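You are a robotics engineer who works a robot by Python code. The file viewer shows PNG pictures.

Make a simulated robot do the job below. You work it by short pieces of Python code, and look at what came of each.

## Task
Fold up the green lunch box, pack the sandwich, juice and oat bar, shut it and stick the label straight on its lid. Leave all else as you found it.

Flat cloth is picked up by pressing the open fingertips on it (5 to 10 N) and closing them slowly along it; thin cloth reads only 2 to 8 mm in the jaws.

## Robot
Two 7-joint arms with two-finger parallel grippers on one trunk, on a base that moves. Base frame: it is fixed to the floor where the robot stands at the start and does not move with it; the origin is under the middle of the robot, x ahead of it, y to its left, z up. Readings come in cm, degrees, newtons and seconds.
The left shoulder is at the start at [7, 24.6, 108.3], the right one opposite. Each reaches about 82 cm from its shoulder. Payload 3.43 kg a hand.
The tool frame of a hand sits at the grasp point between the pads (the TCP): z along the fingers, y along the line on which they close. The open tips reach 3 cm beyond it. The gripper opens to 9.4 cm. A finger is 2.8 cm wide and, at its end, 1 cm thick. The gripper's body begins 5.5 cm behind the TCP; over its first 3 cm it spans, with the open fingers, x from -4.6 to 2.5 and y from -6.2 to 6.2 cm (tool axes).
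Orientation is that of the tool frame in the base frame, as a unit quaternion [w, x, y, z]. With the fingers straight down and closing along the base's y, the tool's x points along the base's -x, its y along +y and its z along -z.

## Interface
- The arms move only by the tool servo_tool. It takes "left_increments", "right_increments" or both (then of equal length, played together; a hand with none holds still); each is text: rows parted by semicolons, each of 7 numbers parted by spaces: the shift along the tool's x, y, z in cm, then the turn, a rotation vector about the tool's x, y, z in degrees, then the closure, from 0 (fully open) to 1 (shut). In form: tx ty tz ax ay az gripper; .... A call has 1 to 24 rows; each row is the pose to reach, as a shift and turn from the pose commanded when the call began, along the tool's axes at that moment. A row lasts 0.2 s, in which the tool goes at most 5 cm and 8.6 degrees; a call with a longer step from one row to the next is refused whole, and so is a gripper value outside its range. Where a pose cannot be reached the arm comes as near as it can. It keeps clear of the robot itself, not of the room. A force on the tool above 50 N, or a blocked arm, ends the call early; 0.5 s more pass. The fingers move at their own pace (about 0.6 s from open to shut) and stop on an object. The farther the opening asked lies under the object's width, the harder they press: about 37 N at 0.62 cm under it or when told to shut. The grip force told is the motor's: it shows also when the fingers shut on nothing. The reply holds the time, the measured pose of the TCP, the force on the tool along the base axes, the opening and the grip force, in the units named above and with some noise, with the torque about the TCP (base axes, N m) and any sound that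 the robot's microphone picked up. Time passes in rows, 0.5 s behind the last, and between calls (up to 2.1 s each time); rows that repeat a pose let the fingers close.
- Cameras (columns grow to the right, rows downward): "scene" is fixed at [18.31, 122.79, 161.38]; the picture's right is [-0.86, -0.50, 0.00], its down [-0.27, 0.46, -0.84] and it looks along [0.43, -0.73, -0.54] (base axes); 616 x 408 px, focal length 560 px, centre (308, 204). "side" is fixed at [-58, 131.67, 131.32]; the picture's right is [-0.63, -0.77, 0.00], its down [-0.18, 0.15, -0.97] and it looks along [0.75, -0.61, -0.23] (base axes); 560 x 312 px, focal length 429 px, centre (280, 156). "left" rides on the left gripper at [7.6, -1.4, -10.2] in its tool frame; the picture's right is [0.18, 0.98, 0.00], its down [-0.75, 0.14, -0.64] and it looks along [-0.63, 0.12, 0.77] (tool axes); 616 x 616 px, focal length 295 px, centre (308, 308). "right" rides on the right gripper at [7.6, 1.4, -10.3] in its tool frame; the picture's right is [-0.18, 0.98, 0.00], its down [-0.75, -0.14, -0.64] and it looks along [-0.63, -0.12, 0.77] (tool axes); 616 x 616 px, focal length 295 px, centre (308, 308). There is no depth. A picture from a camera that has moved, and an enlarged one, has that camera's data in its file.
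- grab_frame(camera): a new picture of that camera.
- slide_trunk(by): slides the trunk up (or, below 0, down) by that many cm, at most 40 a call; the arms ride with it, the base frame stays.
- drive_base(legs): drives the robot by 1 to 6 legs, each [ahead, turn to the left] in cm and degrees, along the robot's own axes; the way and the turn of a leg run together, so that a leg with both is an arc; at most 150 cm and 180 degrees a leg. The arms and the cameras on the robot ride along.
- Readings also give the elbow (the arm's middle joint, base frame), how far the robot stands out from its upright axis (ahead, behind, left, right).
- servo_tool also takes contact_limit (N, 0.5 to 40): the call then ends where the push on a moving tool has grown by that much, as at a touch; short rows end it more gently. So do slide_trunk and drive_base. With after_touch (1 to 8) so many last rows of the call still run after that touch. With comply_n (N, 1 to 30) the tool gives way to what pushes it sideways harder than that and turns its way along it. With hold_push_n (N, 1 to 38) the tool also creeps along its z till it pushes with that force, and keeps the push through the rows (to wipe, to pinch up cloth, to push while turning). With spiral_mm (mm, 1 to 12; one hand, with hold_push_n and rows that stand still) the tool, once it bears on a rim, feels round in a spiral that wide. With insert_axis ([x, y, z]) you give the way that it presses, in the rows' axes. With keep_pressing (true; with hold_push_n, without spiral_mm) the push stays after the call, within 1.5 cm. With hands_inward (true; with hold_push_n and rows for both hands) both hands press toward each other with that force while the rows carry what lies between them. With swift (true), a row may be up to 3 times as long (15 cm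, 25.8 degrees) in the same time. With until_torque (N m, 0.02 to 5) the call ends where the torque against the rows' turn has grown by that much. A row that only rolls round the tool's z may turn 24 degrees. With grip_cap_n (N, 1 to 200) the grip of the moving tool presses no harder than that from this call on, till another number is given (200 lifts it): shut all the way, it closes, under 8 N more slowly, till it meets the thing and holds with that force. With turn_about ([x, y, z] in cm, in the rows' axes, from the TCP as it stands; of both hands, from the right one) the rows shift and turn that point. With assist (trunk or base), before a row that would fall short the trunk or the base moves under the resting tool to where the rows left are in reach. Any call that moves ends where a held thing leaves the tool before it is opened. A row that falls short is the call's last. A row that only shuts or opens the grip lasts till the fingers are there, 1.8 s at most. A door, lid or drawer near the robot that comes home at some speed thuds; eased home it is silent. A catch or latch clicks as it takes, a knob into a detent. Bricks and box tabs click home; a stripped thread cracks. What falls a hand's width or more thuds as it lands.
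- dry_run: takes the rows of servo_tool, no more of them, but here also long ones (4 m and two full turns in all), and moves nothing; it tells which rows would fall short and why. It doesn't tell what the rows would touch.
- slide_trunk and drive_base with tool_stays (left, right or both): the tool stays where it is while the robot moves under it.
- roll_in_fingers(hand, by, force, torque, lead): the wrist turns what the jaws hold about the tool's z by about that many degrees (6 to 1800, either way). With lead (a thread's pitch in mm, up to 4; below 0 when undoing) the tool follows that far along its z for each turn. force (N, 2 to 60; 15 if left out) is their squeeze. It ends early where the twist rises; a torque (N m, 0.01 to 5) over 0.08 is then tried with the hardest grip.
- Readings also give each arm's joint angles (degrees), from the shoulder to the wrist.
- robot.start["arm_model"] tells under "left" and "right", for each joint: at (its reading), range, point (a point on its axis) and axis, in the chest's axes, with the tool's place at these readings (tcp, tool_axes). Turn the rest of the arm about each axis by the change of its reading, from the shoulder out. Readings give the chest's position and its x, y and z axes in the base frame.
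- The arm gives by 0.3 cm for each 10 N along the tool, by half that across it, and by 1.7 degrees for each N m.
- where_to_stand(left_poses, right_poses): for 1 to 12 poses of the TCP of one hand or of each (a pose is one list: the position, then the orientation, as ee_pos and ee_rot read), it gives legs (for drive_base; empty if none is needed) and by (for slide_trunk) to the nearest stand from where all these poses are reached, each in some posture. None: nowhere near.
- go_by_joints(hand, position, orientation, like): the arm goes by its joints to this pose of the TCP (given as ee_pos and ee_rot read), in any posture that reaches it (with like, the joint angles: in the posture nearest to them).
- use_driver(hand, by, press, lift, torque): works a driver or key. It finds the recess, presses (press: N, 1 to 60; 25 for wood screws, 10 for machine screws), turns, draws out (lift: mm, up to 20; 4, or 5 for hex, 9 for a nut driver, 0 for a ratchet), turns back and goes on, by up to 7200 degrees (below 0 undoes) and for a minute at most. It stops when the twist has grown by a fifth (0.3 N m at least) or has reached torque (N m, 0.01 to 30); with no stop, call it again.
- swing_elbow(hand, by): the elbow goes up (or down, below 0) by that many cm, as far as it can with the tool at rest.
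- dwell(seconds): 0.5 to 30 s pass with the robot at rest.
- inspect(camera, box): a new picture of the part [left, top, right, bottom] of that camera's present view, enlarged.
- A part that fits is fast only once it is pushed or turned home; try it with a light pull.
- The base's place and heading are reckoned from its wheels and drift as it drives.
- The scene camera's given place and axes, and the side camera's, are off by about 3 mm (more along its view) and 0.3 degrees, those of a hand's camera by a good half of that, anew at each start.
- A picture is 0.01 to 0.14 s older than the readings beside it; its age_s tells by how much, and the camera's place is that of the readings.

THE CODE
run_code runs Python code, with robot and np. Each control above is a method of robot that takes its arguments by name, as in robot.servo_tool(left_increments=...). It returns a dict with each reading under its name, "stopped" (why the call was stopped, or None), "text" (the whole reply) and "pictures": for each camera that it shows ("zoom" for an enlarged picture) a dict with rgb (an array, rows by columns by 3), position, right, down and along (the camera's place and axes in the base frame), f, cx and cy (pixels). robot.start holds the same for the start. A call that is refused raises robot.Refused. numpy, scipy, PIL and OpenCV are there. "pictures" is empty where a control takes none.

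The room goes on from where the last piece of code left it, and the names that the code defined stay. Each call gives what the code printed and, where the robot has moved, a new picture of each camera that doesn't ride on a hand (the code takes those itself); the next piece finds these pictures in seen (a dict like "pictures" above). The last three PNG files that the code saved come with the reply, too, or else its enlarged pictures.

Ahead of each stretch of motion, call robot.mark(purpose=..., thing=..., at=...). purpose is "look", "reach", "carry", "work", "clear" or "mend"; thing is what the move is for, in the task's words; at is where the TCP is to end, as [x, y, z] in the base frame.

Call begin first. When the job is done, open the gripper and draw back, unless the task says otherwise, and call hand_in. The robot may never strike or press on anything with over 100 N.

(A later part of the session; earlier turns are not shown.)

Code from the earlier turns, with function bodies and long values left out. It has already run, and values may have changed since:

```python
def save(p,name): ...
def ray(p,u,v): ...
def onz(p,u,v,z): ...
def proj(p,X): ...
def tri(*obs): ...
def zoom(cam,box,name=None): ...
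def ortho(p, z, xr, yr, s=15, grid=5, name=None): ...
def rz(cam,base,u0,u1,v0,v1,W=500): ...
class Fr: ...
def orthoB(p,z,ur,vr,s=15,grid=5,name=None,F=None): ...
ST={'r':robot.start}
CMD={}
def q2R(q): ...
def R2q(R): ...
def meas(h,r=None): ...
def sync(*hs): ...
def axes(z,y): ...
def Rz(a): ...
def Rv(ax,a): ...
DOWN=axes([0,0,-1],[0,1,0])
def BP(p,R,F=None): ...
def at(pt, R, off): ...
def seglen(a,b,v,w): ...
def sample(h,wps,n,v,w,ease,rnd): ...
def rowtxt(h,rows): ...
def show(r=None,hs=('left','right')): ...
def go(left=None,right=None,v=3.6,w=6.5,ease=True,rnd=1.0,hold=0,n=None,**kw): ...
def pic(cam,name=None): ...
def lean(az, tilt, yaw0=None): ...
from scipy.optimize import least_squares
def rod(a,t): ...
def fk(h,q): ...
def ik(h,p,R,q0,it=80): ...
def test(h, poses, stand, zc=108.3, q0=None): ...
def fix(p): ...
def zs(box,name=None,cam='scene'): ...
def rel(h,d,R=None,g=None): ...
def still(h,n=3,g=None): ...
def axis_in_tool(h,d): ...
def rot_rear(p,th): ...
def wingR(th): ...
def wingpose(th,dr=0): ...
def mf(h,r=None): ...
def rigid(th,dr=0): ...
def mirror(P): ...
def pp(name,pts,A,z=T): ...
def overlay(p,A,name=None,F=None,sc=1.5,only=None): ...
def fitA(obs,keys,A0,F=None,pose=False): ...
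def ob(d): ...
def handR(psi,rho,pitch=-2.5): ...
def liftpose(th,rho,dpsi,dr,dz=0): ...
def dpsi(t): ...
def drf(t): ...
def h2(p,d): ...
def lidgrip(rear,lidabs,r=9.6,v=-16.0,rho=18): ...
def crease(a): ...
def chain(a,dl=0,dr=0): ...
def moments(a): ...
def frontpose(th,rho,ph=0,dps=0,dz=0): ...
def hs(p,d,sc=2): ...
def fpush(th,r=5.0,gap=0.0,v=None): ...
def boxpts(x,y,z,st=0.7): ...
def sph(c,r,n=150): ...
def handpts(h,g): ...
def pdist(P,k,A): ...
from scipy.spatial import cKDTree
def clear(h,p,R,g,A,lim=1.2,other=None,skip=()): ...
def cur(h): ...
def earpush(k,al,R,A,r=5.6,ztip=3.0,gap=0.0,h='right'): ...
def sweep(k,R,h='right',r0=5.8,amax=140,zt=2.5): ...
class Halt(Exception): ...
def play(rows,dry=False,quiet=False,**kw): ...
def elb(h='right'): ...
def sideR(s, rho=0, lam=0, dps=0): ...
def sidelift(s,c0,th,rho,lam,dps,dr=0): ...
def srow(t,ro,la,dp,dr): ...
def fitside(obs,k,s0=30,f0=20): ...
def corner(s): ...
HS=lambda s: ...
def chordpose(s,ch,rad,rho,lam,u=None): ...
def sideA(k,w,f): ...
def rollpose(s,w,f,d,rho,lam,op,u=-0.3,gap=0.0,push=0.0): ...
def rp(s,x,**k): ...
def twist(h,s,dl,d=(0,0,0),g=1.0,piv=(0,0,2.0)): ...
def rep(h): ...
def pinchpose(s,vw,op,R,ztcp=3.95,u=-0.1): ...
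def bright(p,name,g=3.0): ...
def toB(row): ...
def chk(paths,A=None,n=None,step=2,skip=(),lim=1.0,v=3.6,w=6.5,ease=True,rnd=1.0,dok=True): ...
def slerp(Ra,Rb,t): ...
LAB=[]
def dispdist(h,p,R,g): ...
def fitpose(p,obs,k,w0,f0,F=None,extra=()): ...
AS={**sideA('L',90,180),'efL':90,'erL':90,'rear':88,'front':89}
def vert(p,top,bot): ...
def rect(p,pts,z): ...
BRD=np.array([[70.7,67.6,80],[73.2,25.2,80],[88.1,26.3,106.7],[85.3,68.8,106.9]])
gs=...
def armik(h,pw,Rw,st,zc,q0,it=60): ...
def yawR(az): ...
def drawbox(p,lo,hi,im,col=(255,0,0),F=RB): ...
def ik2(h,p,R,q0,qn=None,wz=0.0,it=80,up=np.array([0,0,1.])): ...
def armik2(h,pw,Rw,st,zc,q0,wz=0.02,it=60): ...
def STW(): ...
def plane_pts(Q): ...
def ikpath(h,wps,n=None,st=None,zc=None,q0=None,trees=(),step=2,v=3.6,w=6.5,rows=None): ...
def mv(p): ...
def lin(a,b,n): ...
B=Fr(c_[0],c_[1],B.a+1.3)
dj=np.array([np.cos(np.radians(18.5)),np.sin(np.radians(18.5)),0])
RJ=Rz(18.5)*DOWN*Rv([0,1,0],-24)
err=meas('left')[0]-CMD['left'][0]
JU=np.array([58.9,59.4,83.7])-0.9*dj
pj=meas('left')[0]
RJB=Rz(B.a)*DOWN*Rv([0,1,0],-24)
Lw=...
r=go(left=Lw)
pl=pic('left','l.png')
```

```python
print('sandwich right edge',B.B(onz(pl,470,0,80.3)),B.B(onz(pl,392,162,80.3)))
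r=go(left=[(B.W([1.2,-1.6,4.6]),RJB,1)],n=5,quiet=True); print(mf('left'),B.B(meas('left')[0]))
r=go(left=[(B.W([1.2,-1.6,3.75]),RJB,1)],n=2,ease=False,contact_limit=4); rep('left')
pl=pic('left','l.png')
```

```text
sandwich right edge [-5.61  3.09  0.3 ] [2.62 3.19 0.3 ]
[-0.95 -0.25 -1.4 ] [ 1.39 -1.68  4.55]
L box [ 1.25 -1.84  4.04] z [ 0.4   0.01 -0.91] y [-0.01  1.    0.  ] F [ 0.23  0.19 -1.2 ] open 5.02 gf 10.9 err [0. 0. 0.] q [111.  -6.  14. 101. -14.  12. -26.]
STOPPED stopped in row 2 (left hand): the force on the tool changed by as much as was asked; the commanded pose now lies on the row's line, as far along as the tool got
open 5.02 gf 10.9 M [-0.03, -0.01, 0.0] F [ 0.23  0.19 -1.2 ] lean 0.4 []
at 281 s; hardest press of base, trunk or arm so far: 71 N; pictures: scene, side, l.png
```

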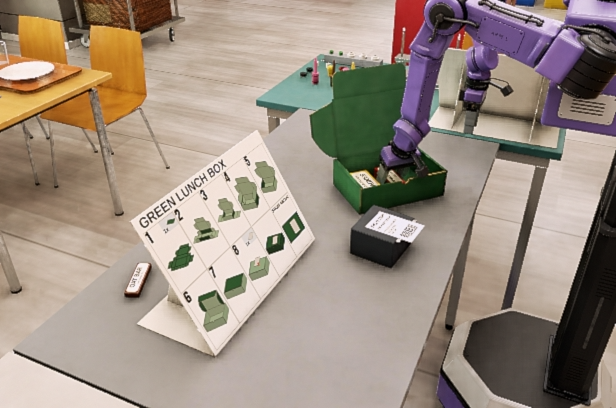

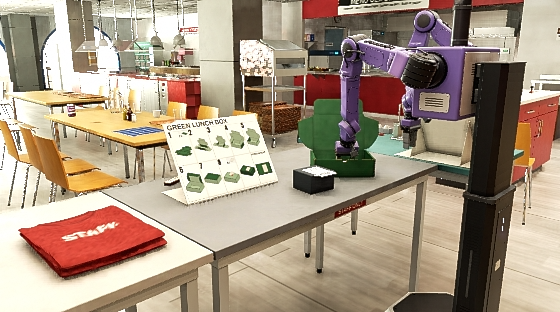

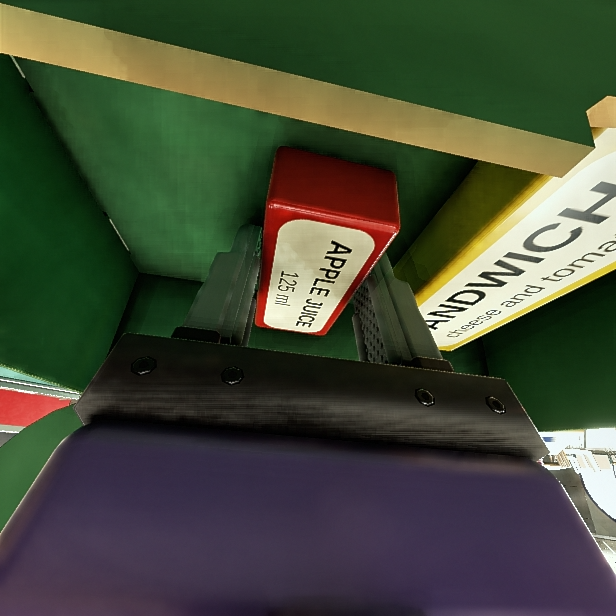

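```python
ps=fix(pic('scene','s.png'))
for uv in [(498,143),(470,221),(440,302),(404,402)]: print(onz(ps,*uv,80).round(1))
def drive_sim(st,legs,n=8):
    x,y,h=st; out=[]
    for L,t in legs:
        for k in range(n):
            dt=np.radians(t/n); c=L/n*(np.sinc(dt/2/np.pi)); x+=c*np.cos(np.radians(h)+dt/2); y+=c*np.sin(np.radians(h)+dt/2); h+=t/n; out.append((x,y,h))
    return np.array(out)
st,zc=STW(); S2=(31.3,29,-40)
sol=least_squares(lambda v: drive_sim(st,[(0,v[0]),(v[1],0),(14,S2[2]-st[2]-v[0])])[-1][:2]-np.array(S2[:2]),[83,41]); LEGS=[[0,float(sol.x[0])],[float(sol.x[1]),0],[14,float(S2[2]-st[2]-sol.x[0])]]; print(LEGS)
for x,y,h in drive_sim(st,LEGS)[::2].tolist()+[S2]:
    F=Fr(x,y,h); m=F.W(np.array([[-4.5,8,0],[-4.5,-8,0],[-19,8,0],[-19,-8,0]])); hp=F.W(np.array([[34,16,0],[34,-16,0],[36,0,0]]))
    print(np.round([x,y,h],1),'mast gap %.1f'%np.min(39.5-0.068*(m[:,1]-4)-m[:,0]),hp[:,:2].round(0).tolist())
RB=Fr(*st); RPk=Rz(st[2])*DOWN
Lw=[(B.W([0.6,-1.8,13.0]),RJB,0.36),(RB.W([32,9.5,16]),RPk,0.4)]; Rw=[(RB.W([32,-9.5,16]),RPk,0.5)]
ikpath('left',Lw,step=3); ikpath('right',Rw,step=3)
```

```text
[ 48. -51.  80.]
[42.6 -1.8 80. ]
[39.1 31.6 80. ]
[36.1 59.2 80. ]
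[[0, 83.78907758454248], [43.70139974602807, 0], [14, -128.8890775845425]]
[ 20.2 -19.3  15.6] mast gap 23.7 [[49.0, 5.0], [57.0, -26.0], [55.0, -10.0]]
[ 20.2 -19.3  36.5] mast gap 20.3 [[38.0, 14.0], [57.0, -12.0], [49.0, 2.0]]
[ 20.2 -19.3  57.5] mast gap 17.1 [[25.0, 18.0], [52.0, 1.0], [40.0, 11.0]]
[ 20.2 -19.3  78.4] mast gap 14.3 [[11.0, 17.0], [43.0, 11.0], [27.0, 16.0]]
[ 20.3 -13.9  88.9] mast gap 12.8 [[5.0, 20.0], [37.0, 20.0], [21.0, 22.0]]
[20.5 -3.  88.9] mast gap 11.8 [[5.0, 31.0], [37.0, 31.0], [21.0, 33.0]]
[20.8  8.  88.9] mast gap 10.9 [[5.0, 42.0], [37.0, 42.0], [21.0, 44.0]]
[21.  18.9 88.9] mast gap 9.9 [[6.0, 53.0], [38.0, 53.0], [22.0, 55.0]]
[21.4 26.1 72.8] mast gap 10.8 [[16.0, 63.0], [47.0, 54.0], [32.0, 60.0]]
[23.3 29.  40.6] mast gap 13.4 [[39.0, 63.0], [59.0, 39.0], [51.0, 52.0]]
[26.4 30.4  8.3] mast gap 15.2 [[58.0, 51.0], [62.0, 19.0], [62.0, 36.0]]
[ 29.8  29.9 -23.9] mast gap 8.2 [[67.0, 31.0], [54.0, 2.0], [63.0, 15.0]]
[ 31.3  29.  -40. ] mast gap 4.2 [[68.0, 19.0], [47.0, -5.0], [59.0, 6.0]]
0 [67.1 -7.1 86.3] e0.0/0.0 mg18(j2) q [115.  -5.  15. 105. -14.  11. -26.] el [ 52.   5. 135.] arm/hand []
3 [64.9 -6.8 93.3] e0.0/0.0 mg17(j2) q [131.  -6.  17. 116.  -6.   5. -21.] el [ 49.   4. 142.] arm/hand []
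6 [58.2 -6.9 94.7] e0.0/0.0 mg7(j2) q [141. -16.  20. 125.  11.  -3.  -4.] el [ 45.  -1. 145.] arm/hand []
9 [52.5 -7.  95.8] e0.0/0.0 mg2(j2) q [148. -21.  24. 131.  21. -12.  14.] el [ 42.  -4. 147.] arm/hand []
10 [51.3 -7.  96. ] e0.0/0.0 mg2(j2) q [149. -21.  25. 132.  21. -14.  19.] el [ 42.  -4. 147.] arm/hand []
0 [ 54.1 -34.2  92.8] e0.0/0.0 mg9(j4) q [138.  -5.  12. 135. -58.  -6.  73.] el [ 51. -38. 145.] arm/hand []
3 [ 52.9 -26.   96. ] e0.0/0.0 mg12(j4) q [139.  -1.  30. 132. -56. -25.  91.] el [ 50. -39. 146.] arm/hand []
at 281 s; hardest press of base, trunk or arm so far: 71 N; pictures: s.png
```

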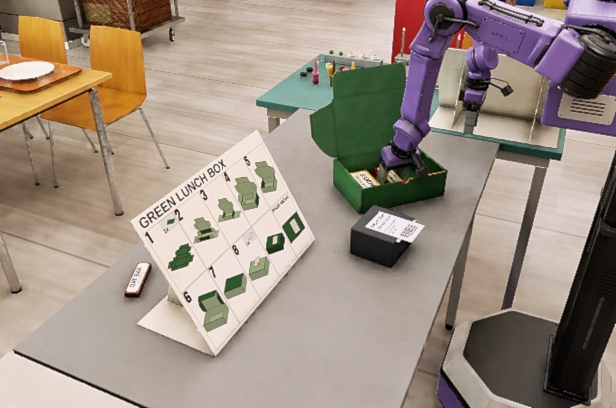

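```python
Lw=[(B.W([0.6,-1.8,13.2]),RJB,0.36),(RB.W([34,13,16]),RPk,0.4)]; Rw=[(RB.W([32,-9.5,16]),RPk,0.5)]
robot.mark(purpose='clear',thing='juice',at=list(Lw[-1][0]))
r=play({'left':still('left',1,0.36)},quiet=True)
r=go(left=Lw,right=Rw)
robot.mark(purpose='reach',thing='oat bar (drive to its side of the table)',at=[98.8,59.0,83.3])
r=robot.drive_base(legs=LEGS); ST['r']=r; sync(); print(r['text'])
```

```text
L box [-12.38  -7.68  15.92] z [ 0.  0. -1.] y [-0.69  0.72 -0.  ] F [ 0.05 -0.22 -0.1 ] open 5.69 gf 0.1 err [-0.08  0.13 -0.08] q [144.  -8.  20. 132. -22. -14.  50.]
R box [  1.68 -25.39  15.89] z [ 0.  0. -1.] y [-0.69  0.72 -0.  ] F [ 0.08  0.7  -0.3 ] open 4.72 gf 0.0 err [-0.15  0.04 -0.11] q [143.  -8.  28. 132. -42. -18.  78.]
time: 296.3
left_ee_pos: [66.59, 17.36, 95.87]
left_ee_rot: [0.0, 0.346, 0.938, 0.0]
left_force: [-0.1, 0.3, 0.1]
left_moment: [-0.01, -0.02, -0.02]
left_opening: 5.69
left_finger_force: 0.0
left_joint angles: [143.8, -8.4, 20.4, 131.8, -22.1, -14.6, 50.2]
left_elbow: [64.56, 27.37, 146.84]
right_ee_pos: [50.39, 1.54, 96.0]
right_ee_rot: [0.003, 0.346, 0.938, -0.001]
right_force: [-0.1, 0.0, 0.4]
right_moment: [-0.02, 0.0, 0.03]
right_opening: 4.72
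right_finger_force: 0.1
right_joint angles: [142.8, -7.9, 28.3, 132.5, -42.2, -17.9, 77.5]
right_elbow: [39.97, -2.1, 146.59]
trunk travel left (down, up): [-83.5, 0.5]
robot x, y, heading: [32.26, 29.86, -40.5]
stands out: [39.9, 27.2, 30.9, 30.9]
chest position: [32.35, 29.41, 125.61]
chest axes: [[0.761, -0.6487, -0.0001], [0.6487, 0.761, 0.0004], [-0.0001, -0.0004, 1.0]]
hardest press of base, trunk or arm so far: 71 N
stops so far: 3, the hardest at 55 N
cut short: leg 3
at 296 s; hardest press of base, trunk or arm so far: 71 N; pictures: scene, side
```

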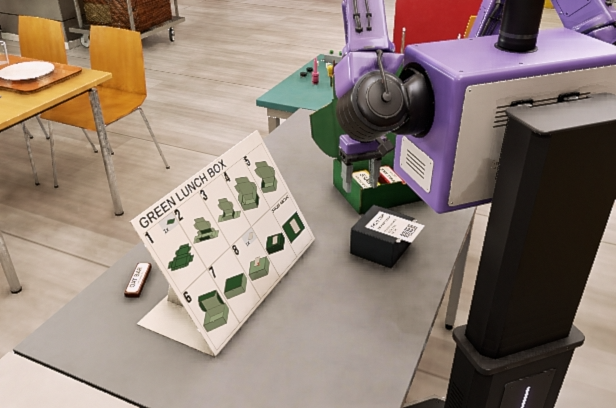

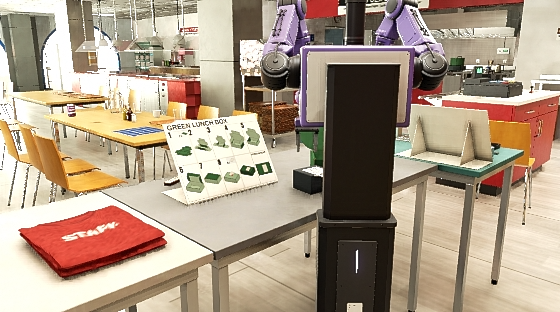

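```python
print(r['stopped'], [k for k in r if 'cut' in k], r.get('cut short'))
pl=pic('left','l.png'); pr=pic('right','r.png'); overlay(pl,AS,'o1.png'); overlay(pr,AS,'o2.png')
```

```text
None ['cut short'] leg 3
at 296 s; hardest press of base, trunk or arm so far: 71 N; pictures: r.png, o1.png, o2.png
```

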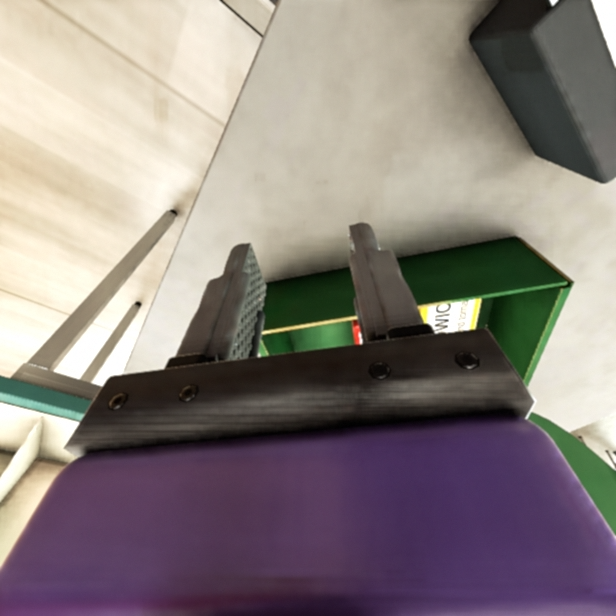

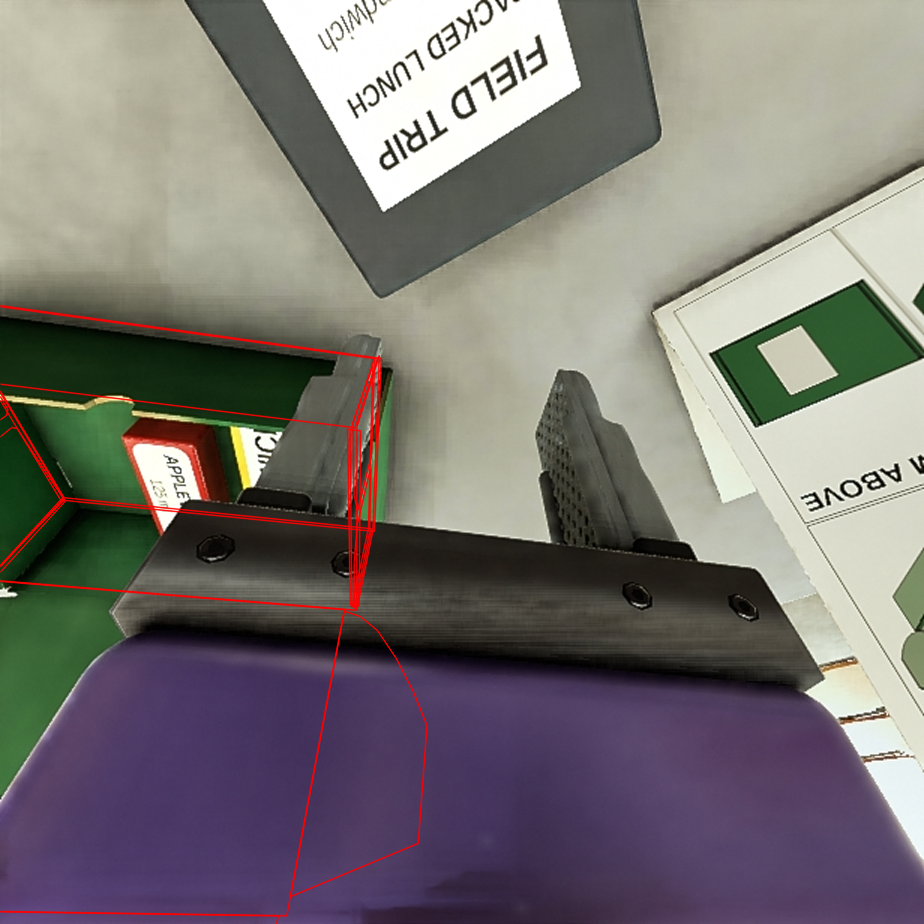

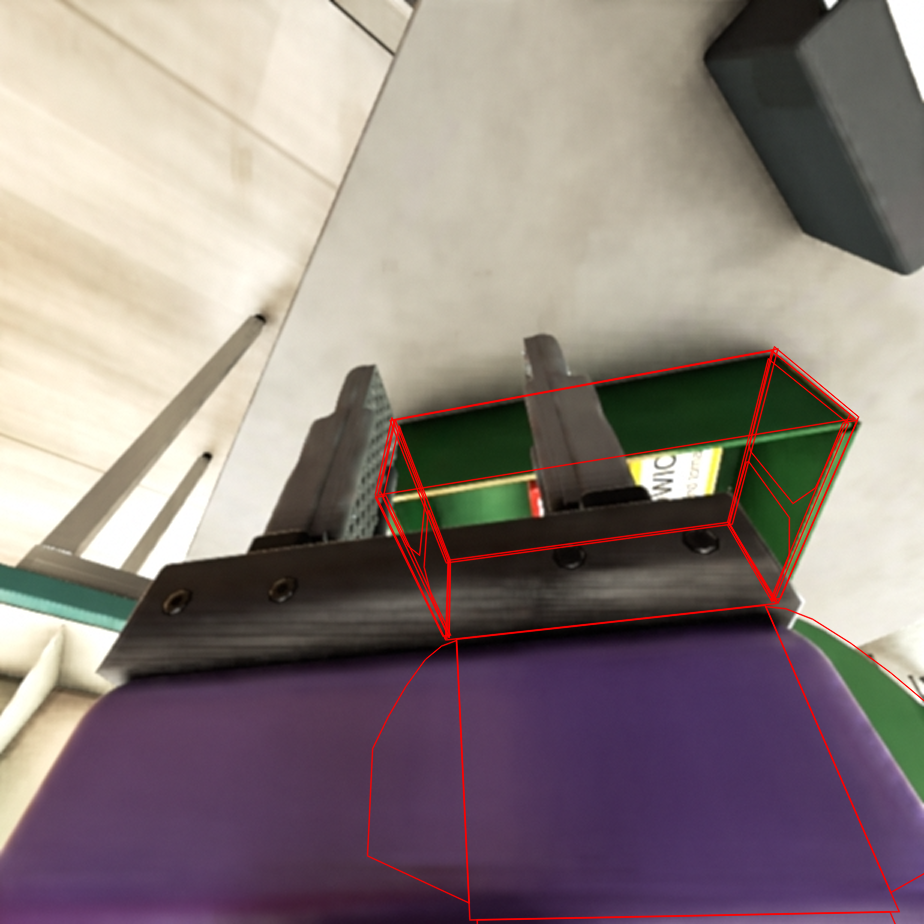

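```python
for n,uv,z,ref in [('lab far-left',(581,85),87.55,LAB[0]),('lab far-right',(385,212),87.55,LAB[1]),('board BR',(653,313),80.2,BRD[1])]:
    X=onz(pl,uv[0]/1.5,uv[1]/1.5,z); print(n,X.round(2),(X-ref).round(2))
print('box FL bottom',B.B(onz(pl,393/1.5,370/1.5,80)),B.B(onz(pr,517,237,80)),'FL top',B.B(onz(pr,574,283,88.05)),'notch',B.B(onz(pl,87/1.5,406/1.5,87.9)),B.B(onz(pl,134/1.5,413/1.5,87.9)))
OFFo=np.array([0.5,0.0,0])
TBo=cKDTree(gs+OFFo); OAT=np.array([98.8,59.0,83.4])+OFFo
RO=Rz(-62)*DOWN*Rv([0,1,0],8)
p0,R0_=CMD['left']
for name,Lw in [('over',[(np.array([78,22,104]),R0_,0.4),(np.array([88,38,114]),slerp(R0_,RO,0.5),0.4),(np.array([98,53,110]),RO,0.4),(OAT+[0.5,-0.5,9],RO,0.4)]),
                ('round',[(np.array([82,13,99]),R0_,0.4),(np.array([97,22,103]),slerp(R0_,RO,0.4),0.4),(np.array([101,45,101]),RO,0.4),(OAT+[0.5,-0.5,9],RO,0.4)])]:
    print(name); ikpath('left',Lw+[(OAT,RO,0.4)],trees=[TBo],step=2)
```

```text
lab far-left [61.9  24.66 87.55] [ 1.46  0.42 -0.06]
lab far-right [61.7  17.07 87.55] [1.38 0.64 0.03]
board BR [74.65 26.11 80.2 ] [1.45 0.91 0.2 ]
box FL bottom [-7.5  13.59  0.  ] [-7.7 13.   0. ] FL top [-8.02 12.87  8.05] notch [-7.68 -0.34  7.9 ] [-7.6   1.79  7.9 ]
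over
0 [68.4 18.1 97.1] e0.0/0.0 mg13(j4) q [145.  -4.  18. 131. -23. -18.  49.] el [ 66.  30. 148.] arm/hand ['23.7/10.1']
2 [ 72.6  19.8 100.2] e0.0/0.0 mg13(j4) q [149.   6.  13. 131. -25. -26.  45.] el [ 68.  35. 149.] arm/hand ['21.3/7.4']
4 [ 77.5  22.3 103.7] e0.0/0.0 mg15(j1) q [155.  16.   7. 129. -25. -37.  40.] el [ 69.  40. 150.] arm/hand ['19.9/4.2']
6 [ 81.4  27.4 107.4] e0.0/0.0 mg5(j1) q [165.  25.  -2. 128. -25. -49.  31.] el [ 69.  47. 150.] arm/hand ['20.8/1.9']
8 [ 85.2  33.6 111.2] e2.5/4.1 mg0(j1) q [170.  25. -14. 125. -16. -58.  12.] el [ 67.  49. 151.] arm/hand ['21.4/1.5']
10 [ 89.5  40.3 113.3] e0.5/1.0 mg0(j1) q [170.  15. -29. 117.   1. -60. -17.] el [ 65.  46. 152.] arm/hand ['25.1/3.5']
12 [ 94.2  47.3 111.5] e0.0/0.0 mg6(j1) q [164.  20. -38. 107.   2. -61. -33.] el [ 68.  47. 150.] arm/hand ['24.9/3.4']
14 [ 98.   53.2 108.2] e0.0/0.0 mg13(j1) q [157.  28. -42.  96.   2. -60. -45.] el [ 73.  48. 147.] arm/hand ['23.6/6.9']
16 [ 98.9  55.8 101. ] e0.0/0.0 mg23(j1) q [147.  36. -40.  92.   1. -51. -51.] el [ 76.  49. 143.] arm/hand ['18.6/5.9']
18 [99.6 57.9 94.2] e0.0/0.0 mg34(j1) q [136.  44. -36.  85.  -1. -46. -54.] el [ 79.  50. 138.] arm/hand ['15.0/6.5']
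20 [99.6 58.7 88.3] e0.0/0.0 mg46(j1) q [124.  50. -28.  78.  -3. -42. -55.] el [ 81.  51. 133.] arm/hand ['12.1/8.2']
22 [99.3 59.  83.4] e0.0/0.0 mg58(j1) q [112.  53. -19.  72.  -3. -39. -56.] el [ 81.  51. 129.] arm/hand ['9.7/8.7']
round
0 [68.8 16.7 96.3] e0.0/0.0 mg16(j4) q [142.  -5.  19. 128. -23. -19.  49.] el [ 66.  29. 147.] arm/hand ['23.5/10.3']
2 [74.  15.3 97.4] e0.0/0.0 mg24(j4) q [140.   2.  16. 120. -23. -28.  46.] el [ 70.  31. 146.] arm/hand ['20.7/8.6']
4 [80.3 13.7 98.7] e0.0/0.0 mg32(j2) q [136.   9.  15. 109. -22. -38.  42.] el [ 73.  33. 144.] arm/hand ['18.6/7.4']
6 [ 86.9  15.9 100.3] e0.0/0.0 mg35(j1) q [135.  18.  13. 101. -22. -48.  34.] el [ 75.  36. 143.] arm/hand ['16.6/4.3']
8 [ 93.8  20.1 102.1] e0.0/0.0 mg36(j1) q [134.  27.  11.  92. -21. -59.  23.] el [ 78.  40. 142.] arm/hand ['17.0/5.0']
10 [ 97.8  26.8 102.6] e0.0/0.0 mg34(j1) q [136.  35.   7.  89. -23. -65.  13.] el [ 78.  44. 141.] arm/hand ['17.9/3.8']
12 [ 99.3  35.5 101.8] e0.0/0.0 mg28(j1) q [142.  45.  -1.  91. -29. -67.   4.] el [ 78.  50. 140.] arm/hand ['18.6/5.0']
14 [100.7  43.8 100.9] e0.0/0.0 mg21(j1) q [149.  53.  -9.  89. -34. -69.  -7.] el [ 77.  55. 139.] arm/hand ['19.2/6.9']
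16 [100.5  50.8  97.3] e0.0/0.0 mg17(j1) q [153.  59. -19.  87. -38. -65. -16.] el [ 77.  58. 137.] arm/hand ['16.9/7.3']
18 [100.   56.6  93.4] e0.0/0.0 mg18(j1) q [152.  64. -25.  84. -40. -59. -25.] el [ 77.  59. 135.] arm/hand ['14.2/6.8']
20 [99.6 58.7 88.3] e0.0/0.0 mg28(j1) q [142.  70. -18.  78. -43. -55. -28.] el [ 77.  60. 131.] arm/hand ['11.0/8.2']
22 [99.3 59.  83.4] e0.0/0.0 mg51(j1) q [119.  74.   1.  72. -46. -52. -29.] el [ 78.  60. 127.] arm/hand ['8.2/8.7']
at 296 s; hardest press of base, trunk or arm so far: 71 N; pictures: none, as the robot has not moved
```

```python
OFFo=np.array([1.4,0.8,0]); TBo=cKDTree(gs+OFFo); OAT=np.array([98.8,59.0,83.4])+OFFo
RO=Rz(-62)*DOWN*Rv([0,1,0],6)
Lw=[(np.array([83,10,99]),R0_,0.4),(np.array([100,17,102]),slerp(R0_,RO,0.5),0.4),(np.array([104,40,101]),RO,0.4),(OAT+[0.8,-1.2,9],RO,0.38)]
ikpath('left',Lw,trees=[TBo],step=2)
r=go(left=Lw+[(OAT,RO,0.38)],dry=True)
assert 'every row is in reach' in r['text']
```

```text
0 [68.6 16.4 96.3] e0.0/0.0 mg16(j4) q [142.  -5.  19. 128. -23. -19.  50.] el [ 66.  28. 147.] arm/hand ['24.8/11.7']
2 [73.5 14.3 97.2] e0.0/0.0 mg24(j2) q [139.   1.  17. 119. -23. -28.  47.] el [ 69.  30. 146.] arm/hand ['22.6/10.7']
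4 [79.3 11.6 98.3] e0.0/0.0 mg29(j2) q [134.   6.  17. 106. -21. -39.  44.] el [ 72.  31. 144.] arm/hand ['21.3/10.5']
6 [86.1 11.3 99.5] e0.0/0.0 mg36(j2) q [130.  13.  17.  94. -19. -50.  37.] el [ 75.  33. 142.] arm/hand ['20.1/9.5']
8 [ 93.5  14.3 100.9] e0.0/0.0 mg44(j2) q [126.  21.  17.  83. -18. -61.  27.] el [ 78.  36. 139.] arm/hand ['19.1/7.8']
10 [ 99.9  18.7 101.8] e0.0/0.0 mg47(j1) q [123.  27.  17.  72. -17. -70.  16.] el [ 80.  38. 137.] arm/hand ['19.8/6.4']
12 [101.7  26.9 101.6] e0.0/0.0 mg42(j1) q [128.  37.  12.  77. -22. -70.   7.] el [ 80.  44. 138.] arm/hand ['19.0/6.2']
14 [103.2  35.1 101.2] e0.0/0.0 mg36(j1) q [134.  47.   7.  80. -28. -71.  -2.] el [ 80.  49. 137.] arm/hand ['20.0/7.7']
16 [103.5  42.6  99.8] e0.0/0.0 mg31(j1) q [139.  55.   0.  81. -33. -71.  -9.] el [ 79.  54. 136.] arm/hand ['19.3/8.7']
18 [102.6  48.9  96.9] e0.0/0.0 mg24(j1) q [146.  63.  -9.  82. -40. -68. -14.] el [ 78.  57. 135.] arm/hand ['16.9/8.0']
20 [101.7  54.3  94.4] e0.0/0.0 mg19(j1) q [151.  67. -18.  81. -42. -64. -21.] el [ 77.  60. 134.] arm/hand ['14.8/7.3']
22 [101.   58.6  92.4] e0.0/0.0 mg17(j1) q [153.  69. -25.  79. -40. -59. -29.] el [ 76.  61. 133.] arm/hand ['13.3/7.1']
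DRY 26 every row is in reach
at 296 s; hardest press of base, trunk or arm so far: 71 N; pictures: scene, side
```

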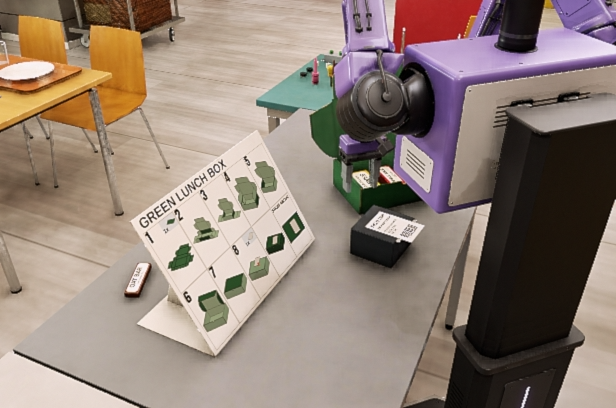

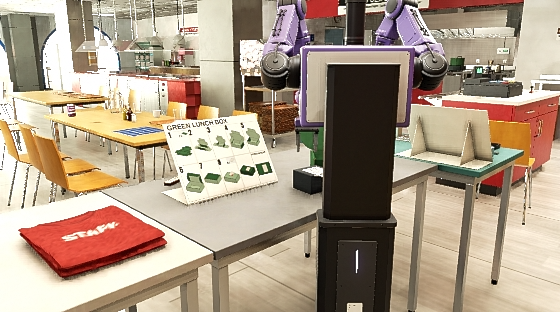

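```python
robot.mark(purpose='reach',thing='oat bar',at=list(OAT))
r=go(left=Lw,v=4.0); print(meas('left')[0]-CMD['left'][0], r['left_elbow'], r['chest position'])
pl=pic('left','l.png'); ortho(pl,81.4,(90,110),(50,70),s=25,grid=2,name='o1.png')
st,zc=STW(); q=ikpath('left',[(OAT,RO,0.4)],trees=[TBo],step=1)
```

```text
L box [-13.37  70.75  12.45] z [-0.09  0.04 -0.99] y [0.4  0.92 0.  ] F [-0.61 -0.36 -0.1 ] open 5.83 gf 0.0 err [0.17 0.15 0.05] q [155.  69. -26.  79. -41. -60. -29.]
[0.22 0.01 0.05] [76.17, 60.47, 132.63] [32.48, 29.45, 125.74]
0 [100.7  59.   89.4] e0.0/0.0 mg27(j1) q [143.  70. -19.  76. -40. -56. -31.] el [ 77.  60. 131.] arm/hand ['11.4/8.2']
1 [100.5  59.4  86.4] e0.0/0.0 mg38(j1) q [132.  73.  -9.  73. -43. -54. -32.] el [ 78.  60. 129.] arm/hand ['9.5/8.1']
2 [100.2  59.8  83.4] e0.0/0.0 mg54(j1) q [116.  75.   4.  69. -43. -51. -34.] el [ 78.  60. 127.] arm/hand ['7.7/8.4']
at 301 s; hardest press of base, trunk or arm so far: 71 N; pictures: scene, side, l.png, o1.png
```

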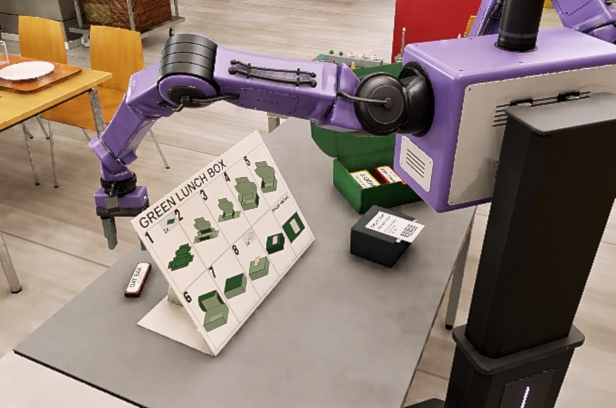

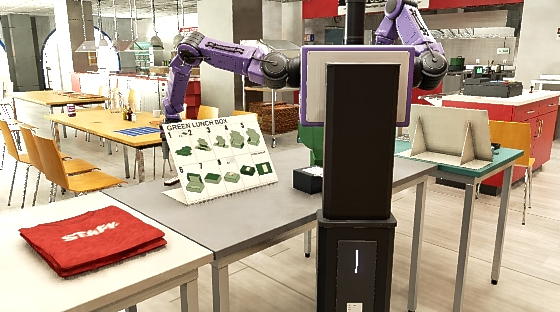

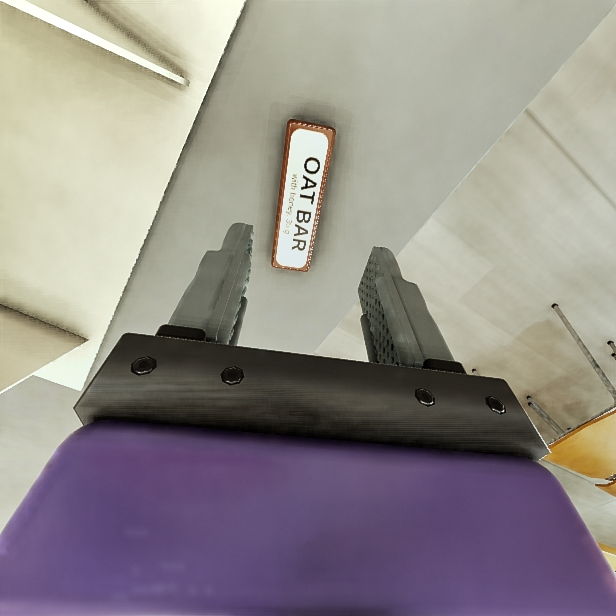

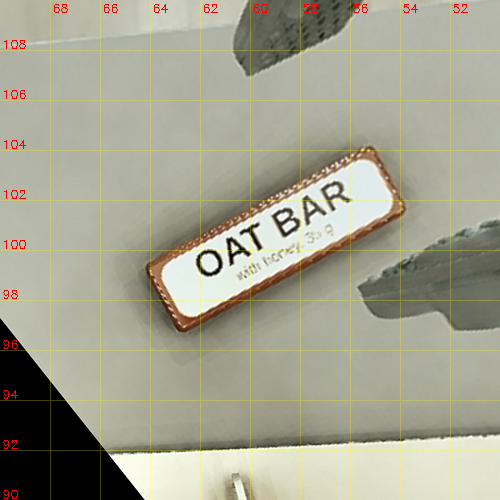

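```python
err=meas('left')[0]-CMD['left'][0]
RO=Rz(-61.8)*DOWN*Rv([0,1,0],11); do=Rz(-61.8).apply([1,0,0])
OAT=np.array([100.45,59.0,83.5])+0.35*do
q=ikpath('left',[(OAT-err,RO,0.45)],trees=[TBo],step=1)
r=go(left=[(OAT-err,RO,0.45)],n=6); print(r['left_elbow'],meas('left')[0])
zz=zs([90,150,230,300],'z1.png'); pl=pic('left','l.png')
```

```text
0 [100.8  58.6  89.4] e0.0/0.0 mg29(j1) q [141.  71. -15.  76. -43. -58. -28.] el [ 77.  60. 131.] arm/hand ['11.5/8.2']
1 [100.6  58.7  86.4] e0.0/0.0 mg44(j1) q [126.  72.  -3.  72. -45. -57. -27.] el [ 78.  59. 129.] arm/hand ['9.8/8.6']
2 [100.4  58.7  83.4] e0.0/0.0 mg60(j1) q [110.  70.   8.  68. -43. -55. -28.] el [ 79.  58. 127.] arm/hand ['8.4/9.2']
L box [-13.97  70.51   3.35] z [-0.17  0.08 -0.98] y [0.39 0.92 0.  ] F [-0.44 -0.09 -0.2 ] open 5.18 gf 0.0 err [ 0.09  0.22 -0.1 ] q [111.  70.   7.  67. -42. -54. -29.]
[79.36, 57.26, 126.72] [100.6   58.8   83.35]
at 303 s; hardest press of base, trunk or arm so far: 71 N; pictures: scene, side, z1.png, l.png
```

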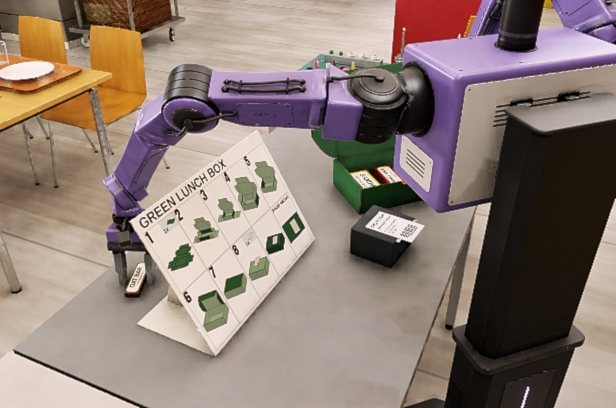

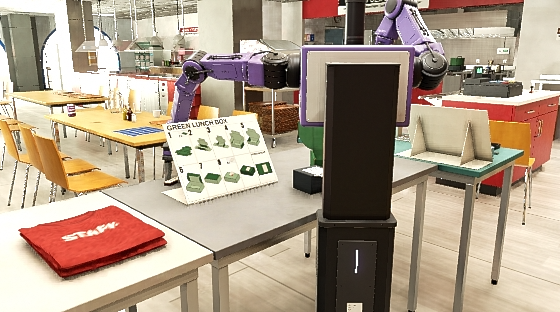

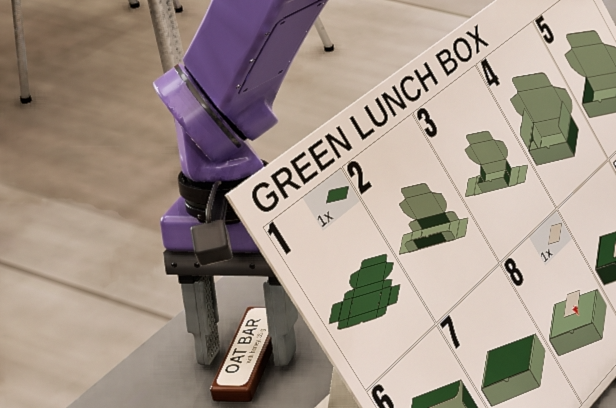

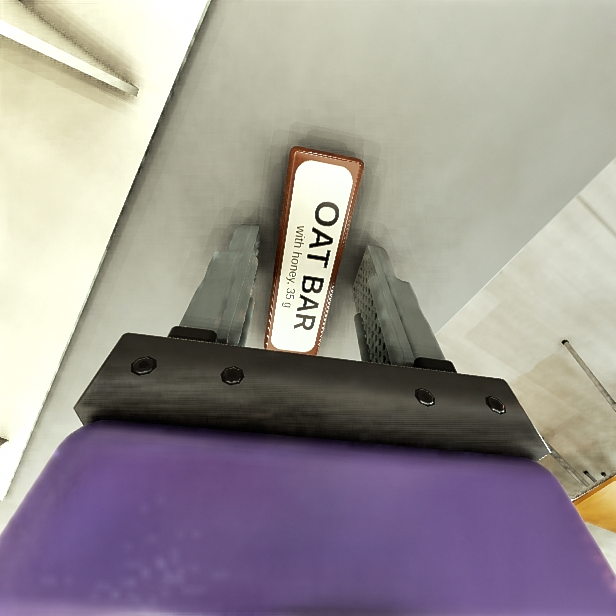

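```python
r=play({'left':still('left',1,1.0)},grip_cap_n=14); rep('left')
c_=B.W([0.9,0.5,0]); B=Fr(c_[0],c_[1],B.a)
p0,R0_=CMD['left']
for name,RT,ut in [('same',Rz(B.a)*DOWN*Rv([0,1,0],11),-1.0),('flip',Rz(B.a+180)*DOWN*Rv([0,1,0],11),-1.0)]:
    if name=='same': Rs=[slerp(RO,RT,t) for t in (0,0.3,0.7,1)]
    else: Rs=[Rz(-61.8-156.9*t)*DOWN*Rv([0,1,0],11) for t in (0.1,0.4,0.65,0.85)]
    Lw=[(p0+[0.8,-1.2,9],RO,1),(np.array([104,40,101]),Rs[0],1),(np.array([99,17,102]),Rs[1],1),(np.array([78,10,100]),Rs[2],1),(B.W([-4,3,17]),Rs[3],1),(B.W([ut,-8,13]),RT,1),(B.W([ut,-8,3.8]),RT,1)]
    print(name); ikpath('left',Lw,trees=[TBo],step=4); r=go(left=Lw,dry=True)
```

```text
L box [-13.95  70.5    3.35] z [-0.17  0.08 -0.98] y [0.39 0.92 0.  ] F [-0.09 -0.2   0.5 ] open 3.12 gf 11.1 err [ 0.11  0.22 -0.1 ] q [111.  70.   7.  67. -42. -54. -29.]
  >> left_mean force: [-0.11, -0.09, 0.24]
  >> right_mean force: [0.07, 0.0, 0.1]
open 3.12 gf 11.1 M [-0.04, -0.02, 0.02] F [-0.03 -0.14  0.24] lean 4.4 []
same
0 [100.6  58.4  85.7] e0.0/0.0 mg50(j1) q [120.  71.   2.  71. -45. -58. -25.] el [ 79.  59. 128.] arm/hand ['9.5/8.9']
4 [101.8  53.5  94.4] e0.0/0.0 mg27(j1) q [143.  65. -10.  79. -42. -69. -16.] el [ 78.  58. 133.] arm/hand ['15.2/7.8']
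8 [103.6  40.7 100.4] e0.0/0.0 mg37(j1) q [133.  50.   5.  77. -30. -77.  -5.] el [ 80.  51. 136.] arm/hand ['20.0/8.8']
12 [100.6  24.6 101.7] e0.0/0.0 mg48(j1) q [122.  32.  16.  71. -17. -80.  11.] el [ 80.  40. 137.] arm/hand ['19.4/7.1']
16 [ 89.8  13.9 101.1] e0.0/0.0 mg41(j2) q [124.  18.  20.  82. -13. -72.  29.] el [ 77.  34. 139.] arm/hand ['20.5/9.2']
20 [74.8  6.9 99.1] e0.0/0.0 mg26(j2) q [127.   3.  26.  94. -10. -59.  49.] el [ 73.  28. 141.] arm/hand ['27.4/17.1']
24 [65.5 -4.1 95.5] e0.0/0.0 mg9(j2) q [113. -14.  34.  73.  -7. -65.  65.] el [ 68.  20. 135.] arm/hand ['34.5/29.6']
28 [ 62.7 -10.8  88.6] e0.8/0.8 mg0(j2) q [ 86. -23.  42.  36. -19. -81.  72.] el [ 65.  17. 122.] arm/hand ['30.7/34.7']
30 [ 62.7 -10.8  83.8] e5.2/4.6 mg0(j2) q [ 70. -23.  50.  18. -32. -86.  69.] el [ 63.  19. 115.] arm/hand ['28.1/33.7']
DRY 31 left hand would fall short: row 24 (row 24: the arm would meet the robot's body; short by 2.2 cm and 0.0 degrees; the last pose is in reach with the trunk moved by -5.0 cm; with assist the robot looks for a place from which the rows are in reach)
flip
0 [100.6  58.4  85.6] e0.0/0.0 mg50(j1) q [120.  71.   2.  71. -45. -58. -25.] el [ 79.  59. 128.] arm/hand ['9.5/8.9']
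4 [101.8  53.8  94.2] e0.0/0.0 mg26(j1) q [144.  66. -11.  80. -43. -68. -19.] el [ 78.  58. 133.] arm/hand ['14.9/8.1']
8 [103.6  41.4 100.1] e0.0/0.0 mg35(j1) q [135.  53.   5.  80. -36. -75. -17.] el [ 80.  52. 136.] arm/hand ['19.4/8.7']
12 [101.2  27.2 101.6] e0.0/0.0 mg43(j1) q [127.  40.  19.  81. -38. -75. -27.] el [ 80.  45. 137.] arm/hand ['17.7/5.2']
16 [ 93.6  15.2 101.5] e0.0/0.0 mg47(j1) q [123.  29.  30.  88. -44. -71. -38.] el [ 80.  39. 138.] arm/hand ['19.4/6.6']
20 [77.9  9.5 99.8] e0.0/0.0 mg37(j4) q [125.  19.  38. 107. -57. -63. -38.] el [ 77.  34. 140.] arm/hand ['25.5/14.4']
24 [68.1  0.3 97.1] e0.0/0.0 mg27(j2) q [114.   4.  49.  98. -61. -64. -51.] el [ 74.  26. 136.] arm/hand ['30.6/25.2']
28 [63.2 -9.5 92.9] e0.0/0.0 mg13(j2) q [ 97. -10.  56.  73. -65. -68. -75.] el [ 70.  20. 128.] arm/hand ['29.3/33.9']
32 [ 62.7 -10.8  83.8] e0.0/0.0 mg8(j2) q [ 80. -15.  56.  56. -75. -65. -82.] el [ 68.  19. 120.] arm/hand ['26.5/32.8']
DRY 33 every row is in reach
at 306 s; hardest press of base, trunk or arm so far: 71 N; pictures: scene, side
```

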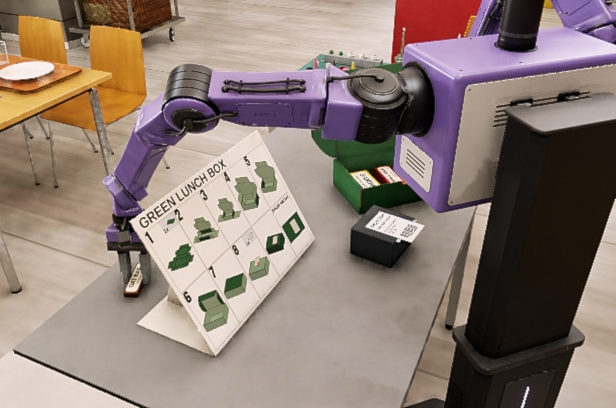

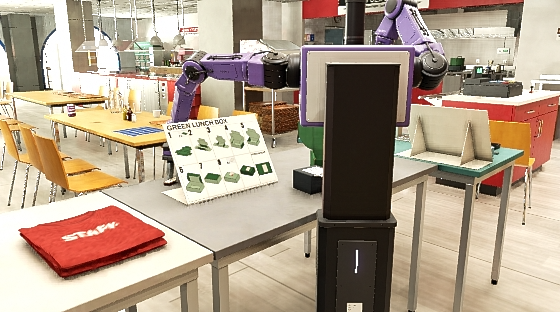

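```python
RT=Rz(B.a+180)*DOWN*Rv([0,1,0],11)
Rs=[Rz(-61.8-156.9*t)*DOWN*Rv([0,1,0],11) for t in (0.1,0.4,0.65,0.85)]
Lw=[(p0+[0.8,-1.2,9],RO,1),(np.array([104.3,40,101]),Rs[0],1),(np.array([100,16.5,102]),Rs[1],1),(np.array([78,10,100]),Rs[2],1),(B.W([-4,3,17]),Rs[3],1),(B.W([-1.0,-8,13]),RT,1)]
Rw=[(*BP([-8,-24,22],handR(50,3,0)),0.3),(*BP([2,-27,27],handR(90,5,0)),0.15)]
ikpath('right',Rw,step=4)
n=chk({'left':Lw,'right':Rw},step=3,lim=3,dok=False,n=30)
```

```text
0 [50.1 -0.1 96.5] e0.0/0.0 mg12(j4) q [142.  -3.  26. 132. -46. -20.  73.] el [ 39.  -4. 147.] arm/hand []
4 [48.7 -9.3 99.2] e0.0/0.0 mg14(j4) q [143.  23.  18. 130. -55. -36.  43.] el [ 29. -13. 146.] arm/hand []
8 [ 48.  -20.  102.7] e0.0/0.0 mg26(j4) q [144.  46.  18. 118. -50. -59.  -0.] el [ 19. -18. 141.] arm/hand []
12 [ 51.8 -25.5 105.9] e0.0/0.0 mg36(j1) q [134.  49.  31. 102. -41. -73. -32.] el [ 21. -20. 138.] arm/hand []
14 [ 53.1 -27.5 107. ] e0.0/0.0 mg40(j1) q [130.  48.  36.  95. -37. -77. -42.] el [ 22. -20. 137.] arm/hand []
0 l [-14.6  69.7   5.7] g1.00 fing-table 2.5, hands 63.0 
0 r [-17.9  -6.7  16.2] g0.49 hands 63.0 
3 l [-12.4  68.3  12.8] g1.00 hands 63.8 
3 r [-16.5  -9.2  17. ] g0.47 hands 63.8 
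6 l [-5.7 62.5 17.5] g1.00 hands 61.2 
6 r [-14.8 -12.2  18. ] g0.43 hands 61.2 
9 l [ 1.4 54.7 21.1] g1.00 hands 58.1 
9 r [-12.8 -15.6  19.2] g0.39 hands 58.1 
12 l [ 6.9 44.3 21.6] g1.00 hands 52.0 
12 r [-10.7 -19.4  20.4] g0.35 hands 52.0 
15 l [ 9.  33.6 21.7] g1.00 hands 44.7 
15 r [ -8.4 -23.   21.8] g0.31 hands 44.7 
18 l [ 1.6 22.9 20.5] g1.00 hands 33.9 
18 r [ -5.8 -24.7  23.1] g0.27 hands 33.9 
21 l [-2.7 12.8 19. ] g1.00 hands 25.5 
21 r [ -3.2 -25.4  24.4] g0.23 hands 25.5 
24 l [-3.7  3.6 17. ] g1.00 hands 18.5 
24 r [ -0.9 -26.1  25.5] g0.19 hands 18.5 
27 l [-2.1 -3.9 14.5] g1.00 hands 12.8 
27 r [  1.  -26.7  26.5] g0.17 hands 12.8 
29 l [-1. -8. 13.] g1.00 hands 9.9 
29 r [  2. -27.  27.] g0.15 hands 9.9
at 306 s; hardest press of base, trunk or arm so far: 71 N; pictures: none, as the robot has not moved
```

```python
robot.mark(purpose='carry',thing='oat bar into the lunch box',at=list(B.W([-1.0,-8,3.7])))
r=go(left=Lw,right=Rw,n=30); print(mf('left'))
pl=pic('left','l.png'); overlay(pl,AS,'o1.png'); pr=pic('right'); overlay(pr,AS,'o2.png')
```

```text
L box [-0.97 -7.82 13.08] z [ 0.19 -0.   -0.98] y [-0. -1.  0.] F [ 0.66 -0.5  -0.2 ] open 3.12 gf 11.3 err [0.03 0.18 0.08] q [ 99. -12.  54.  71. -61. -66. -80.]
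R box [  2.09 -26.85  26.94] z [-0.    0.08 -1.  ] y [-1.  0.  0.] F [-0.59 -0.22 -0.2 ] open 7.96 gf 0.1 err [ 0.09  0.15 -0.06] q [133.  46.  33.  96. -36. -76. -43.]
[ 0.66 -0.5  -0.2 ]
at 314 s; hardest press of base, trunk or arm so far: 71 N; pictures: scene, side, l.png, o1.png, o2.png
```

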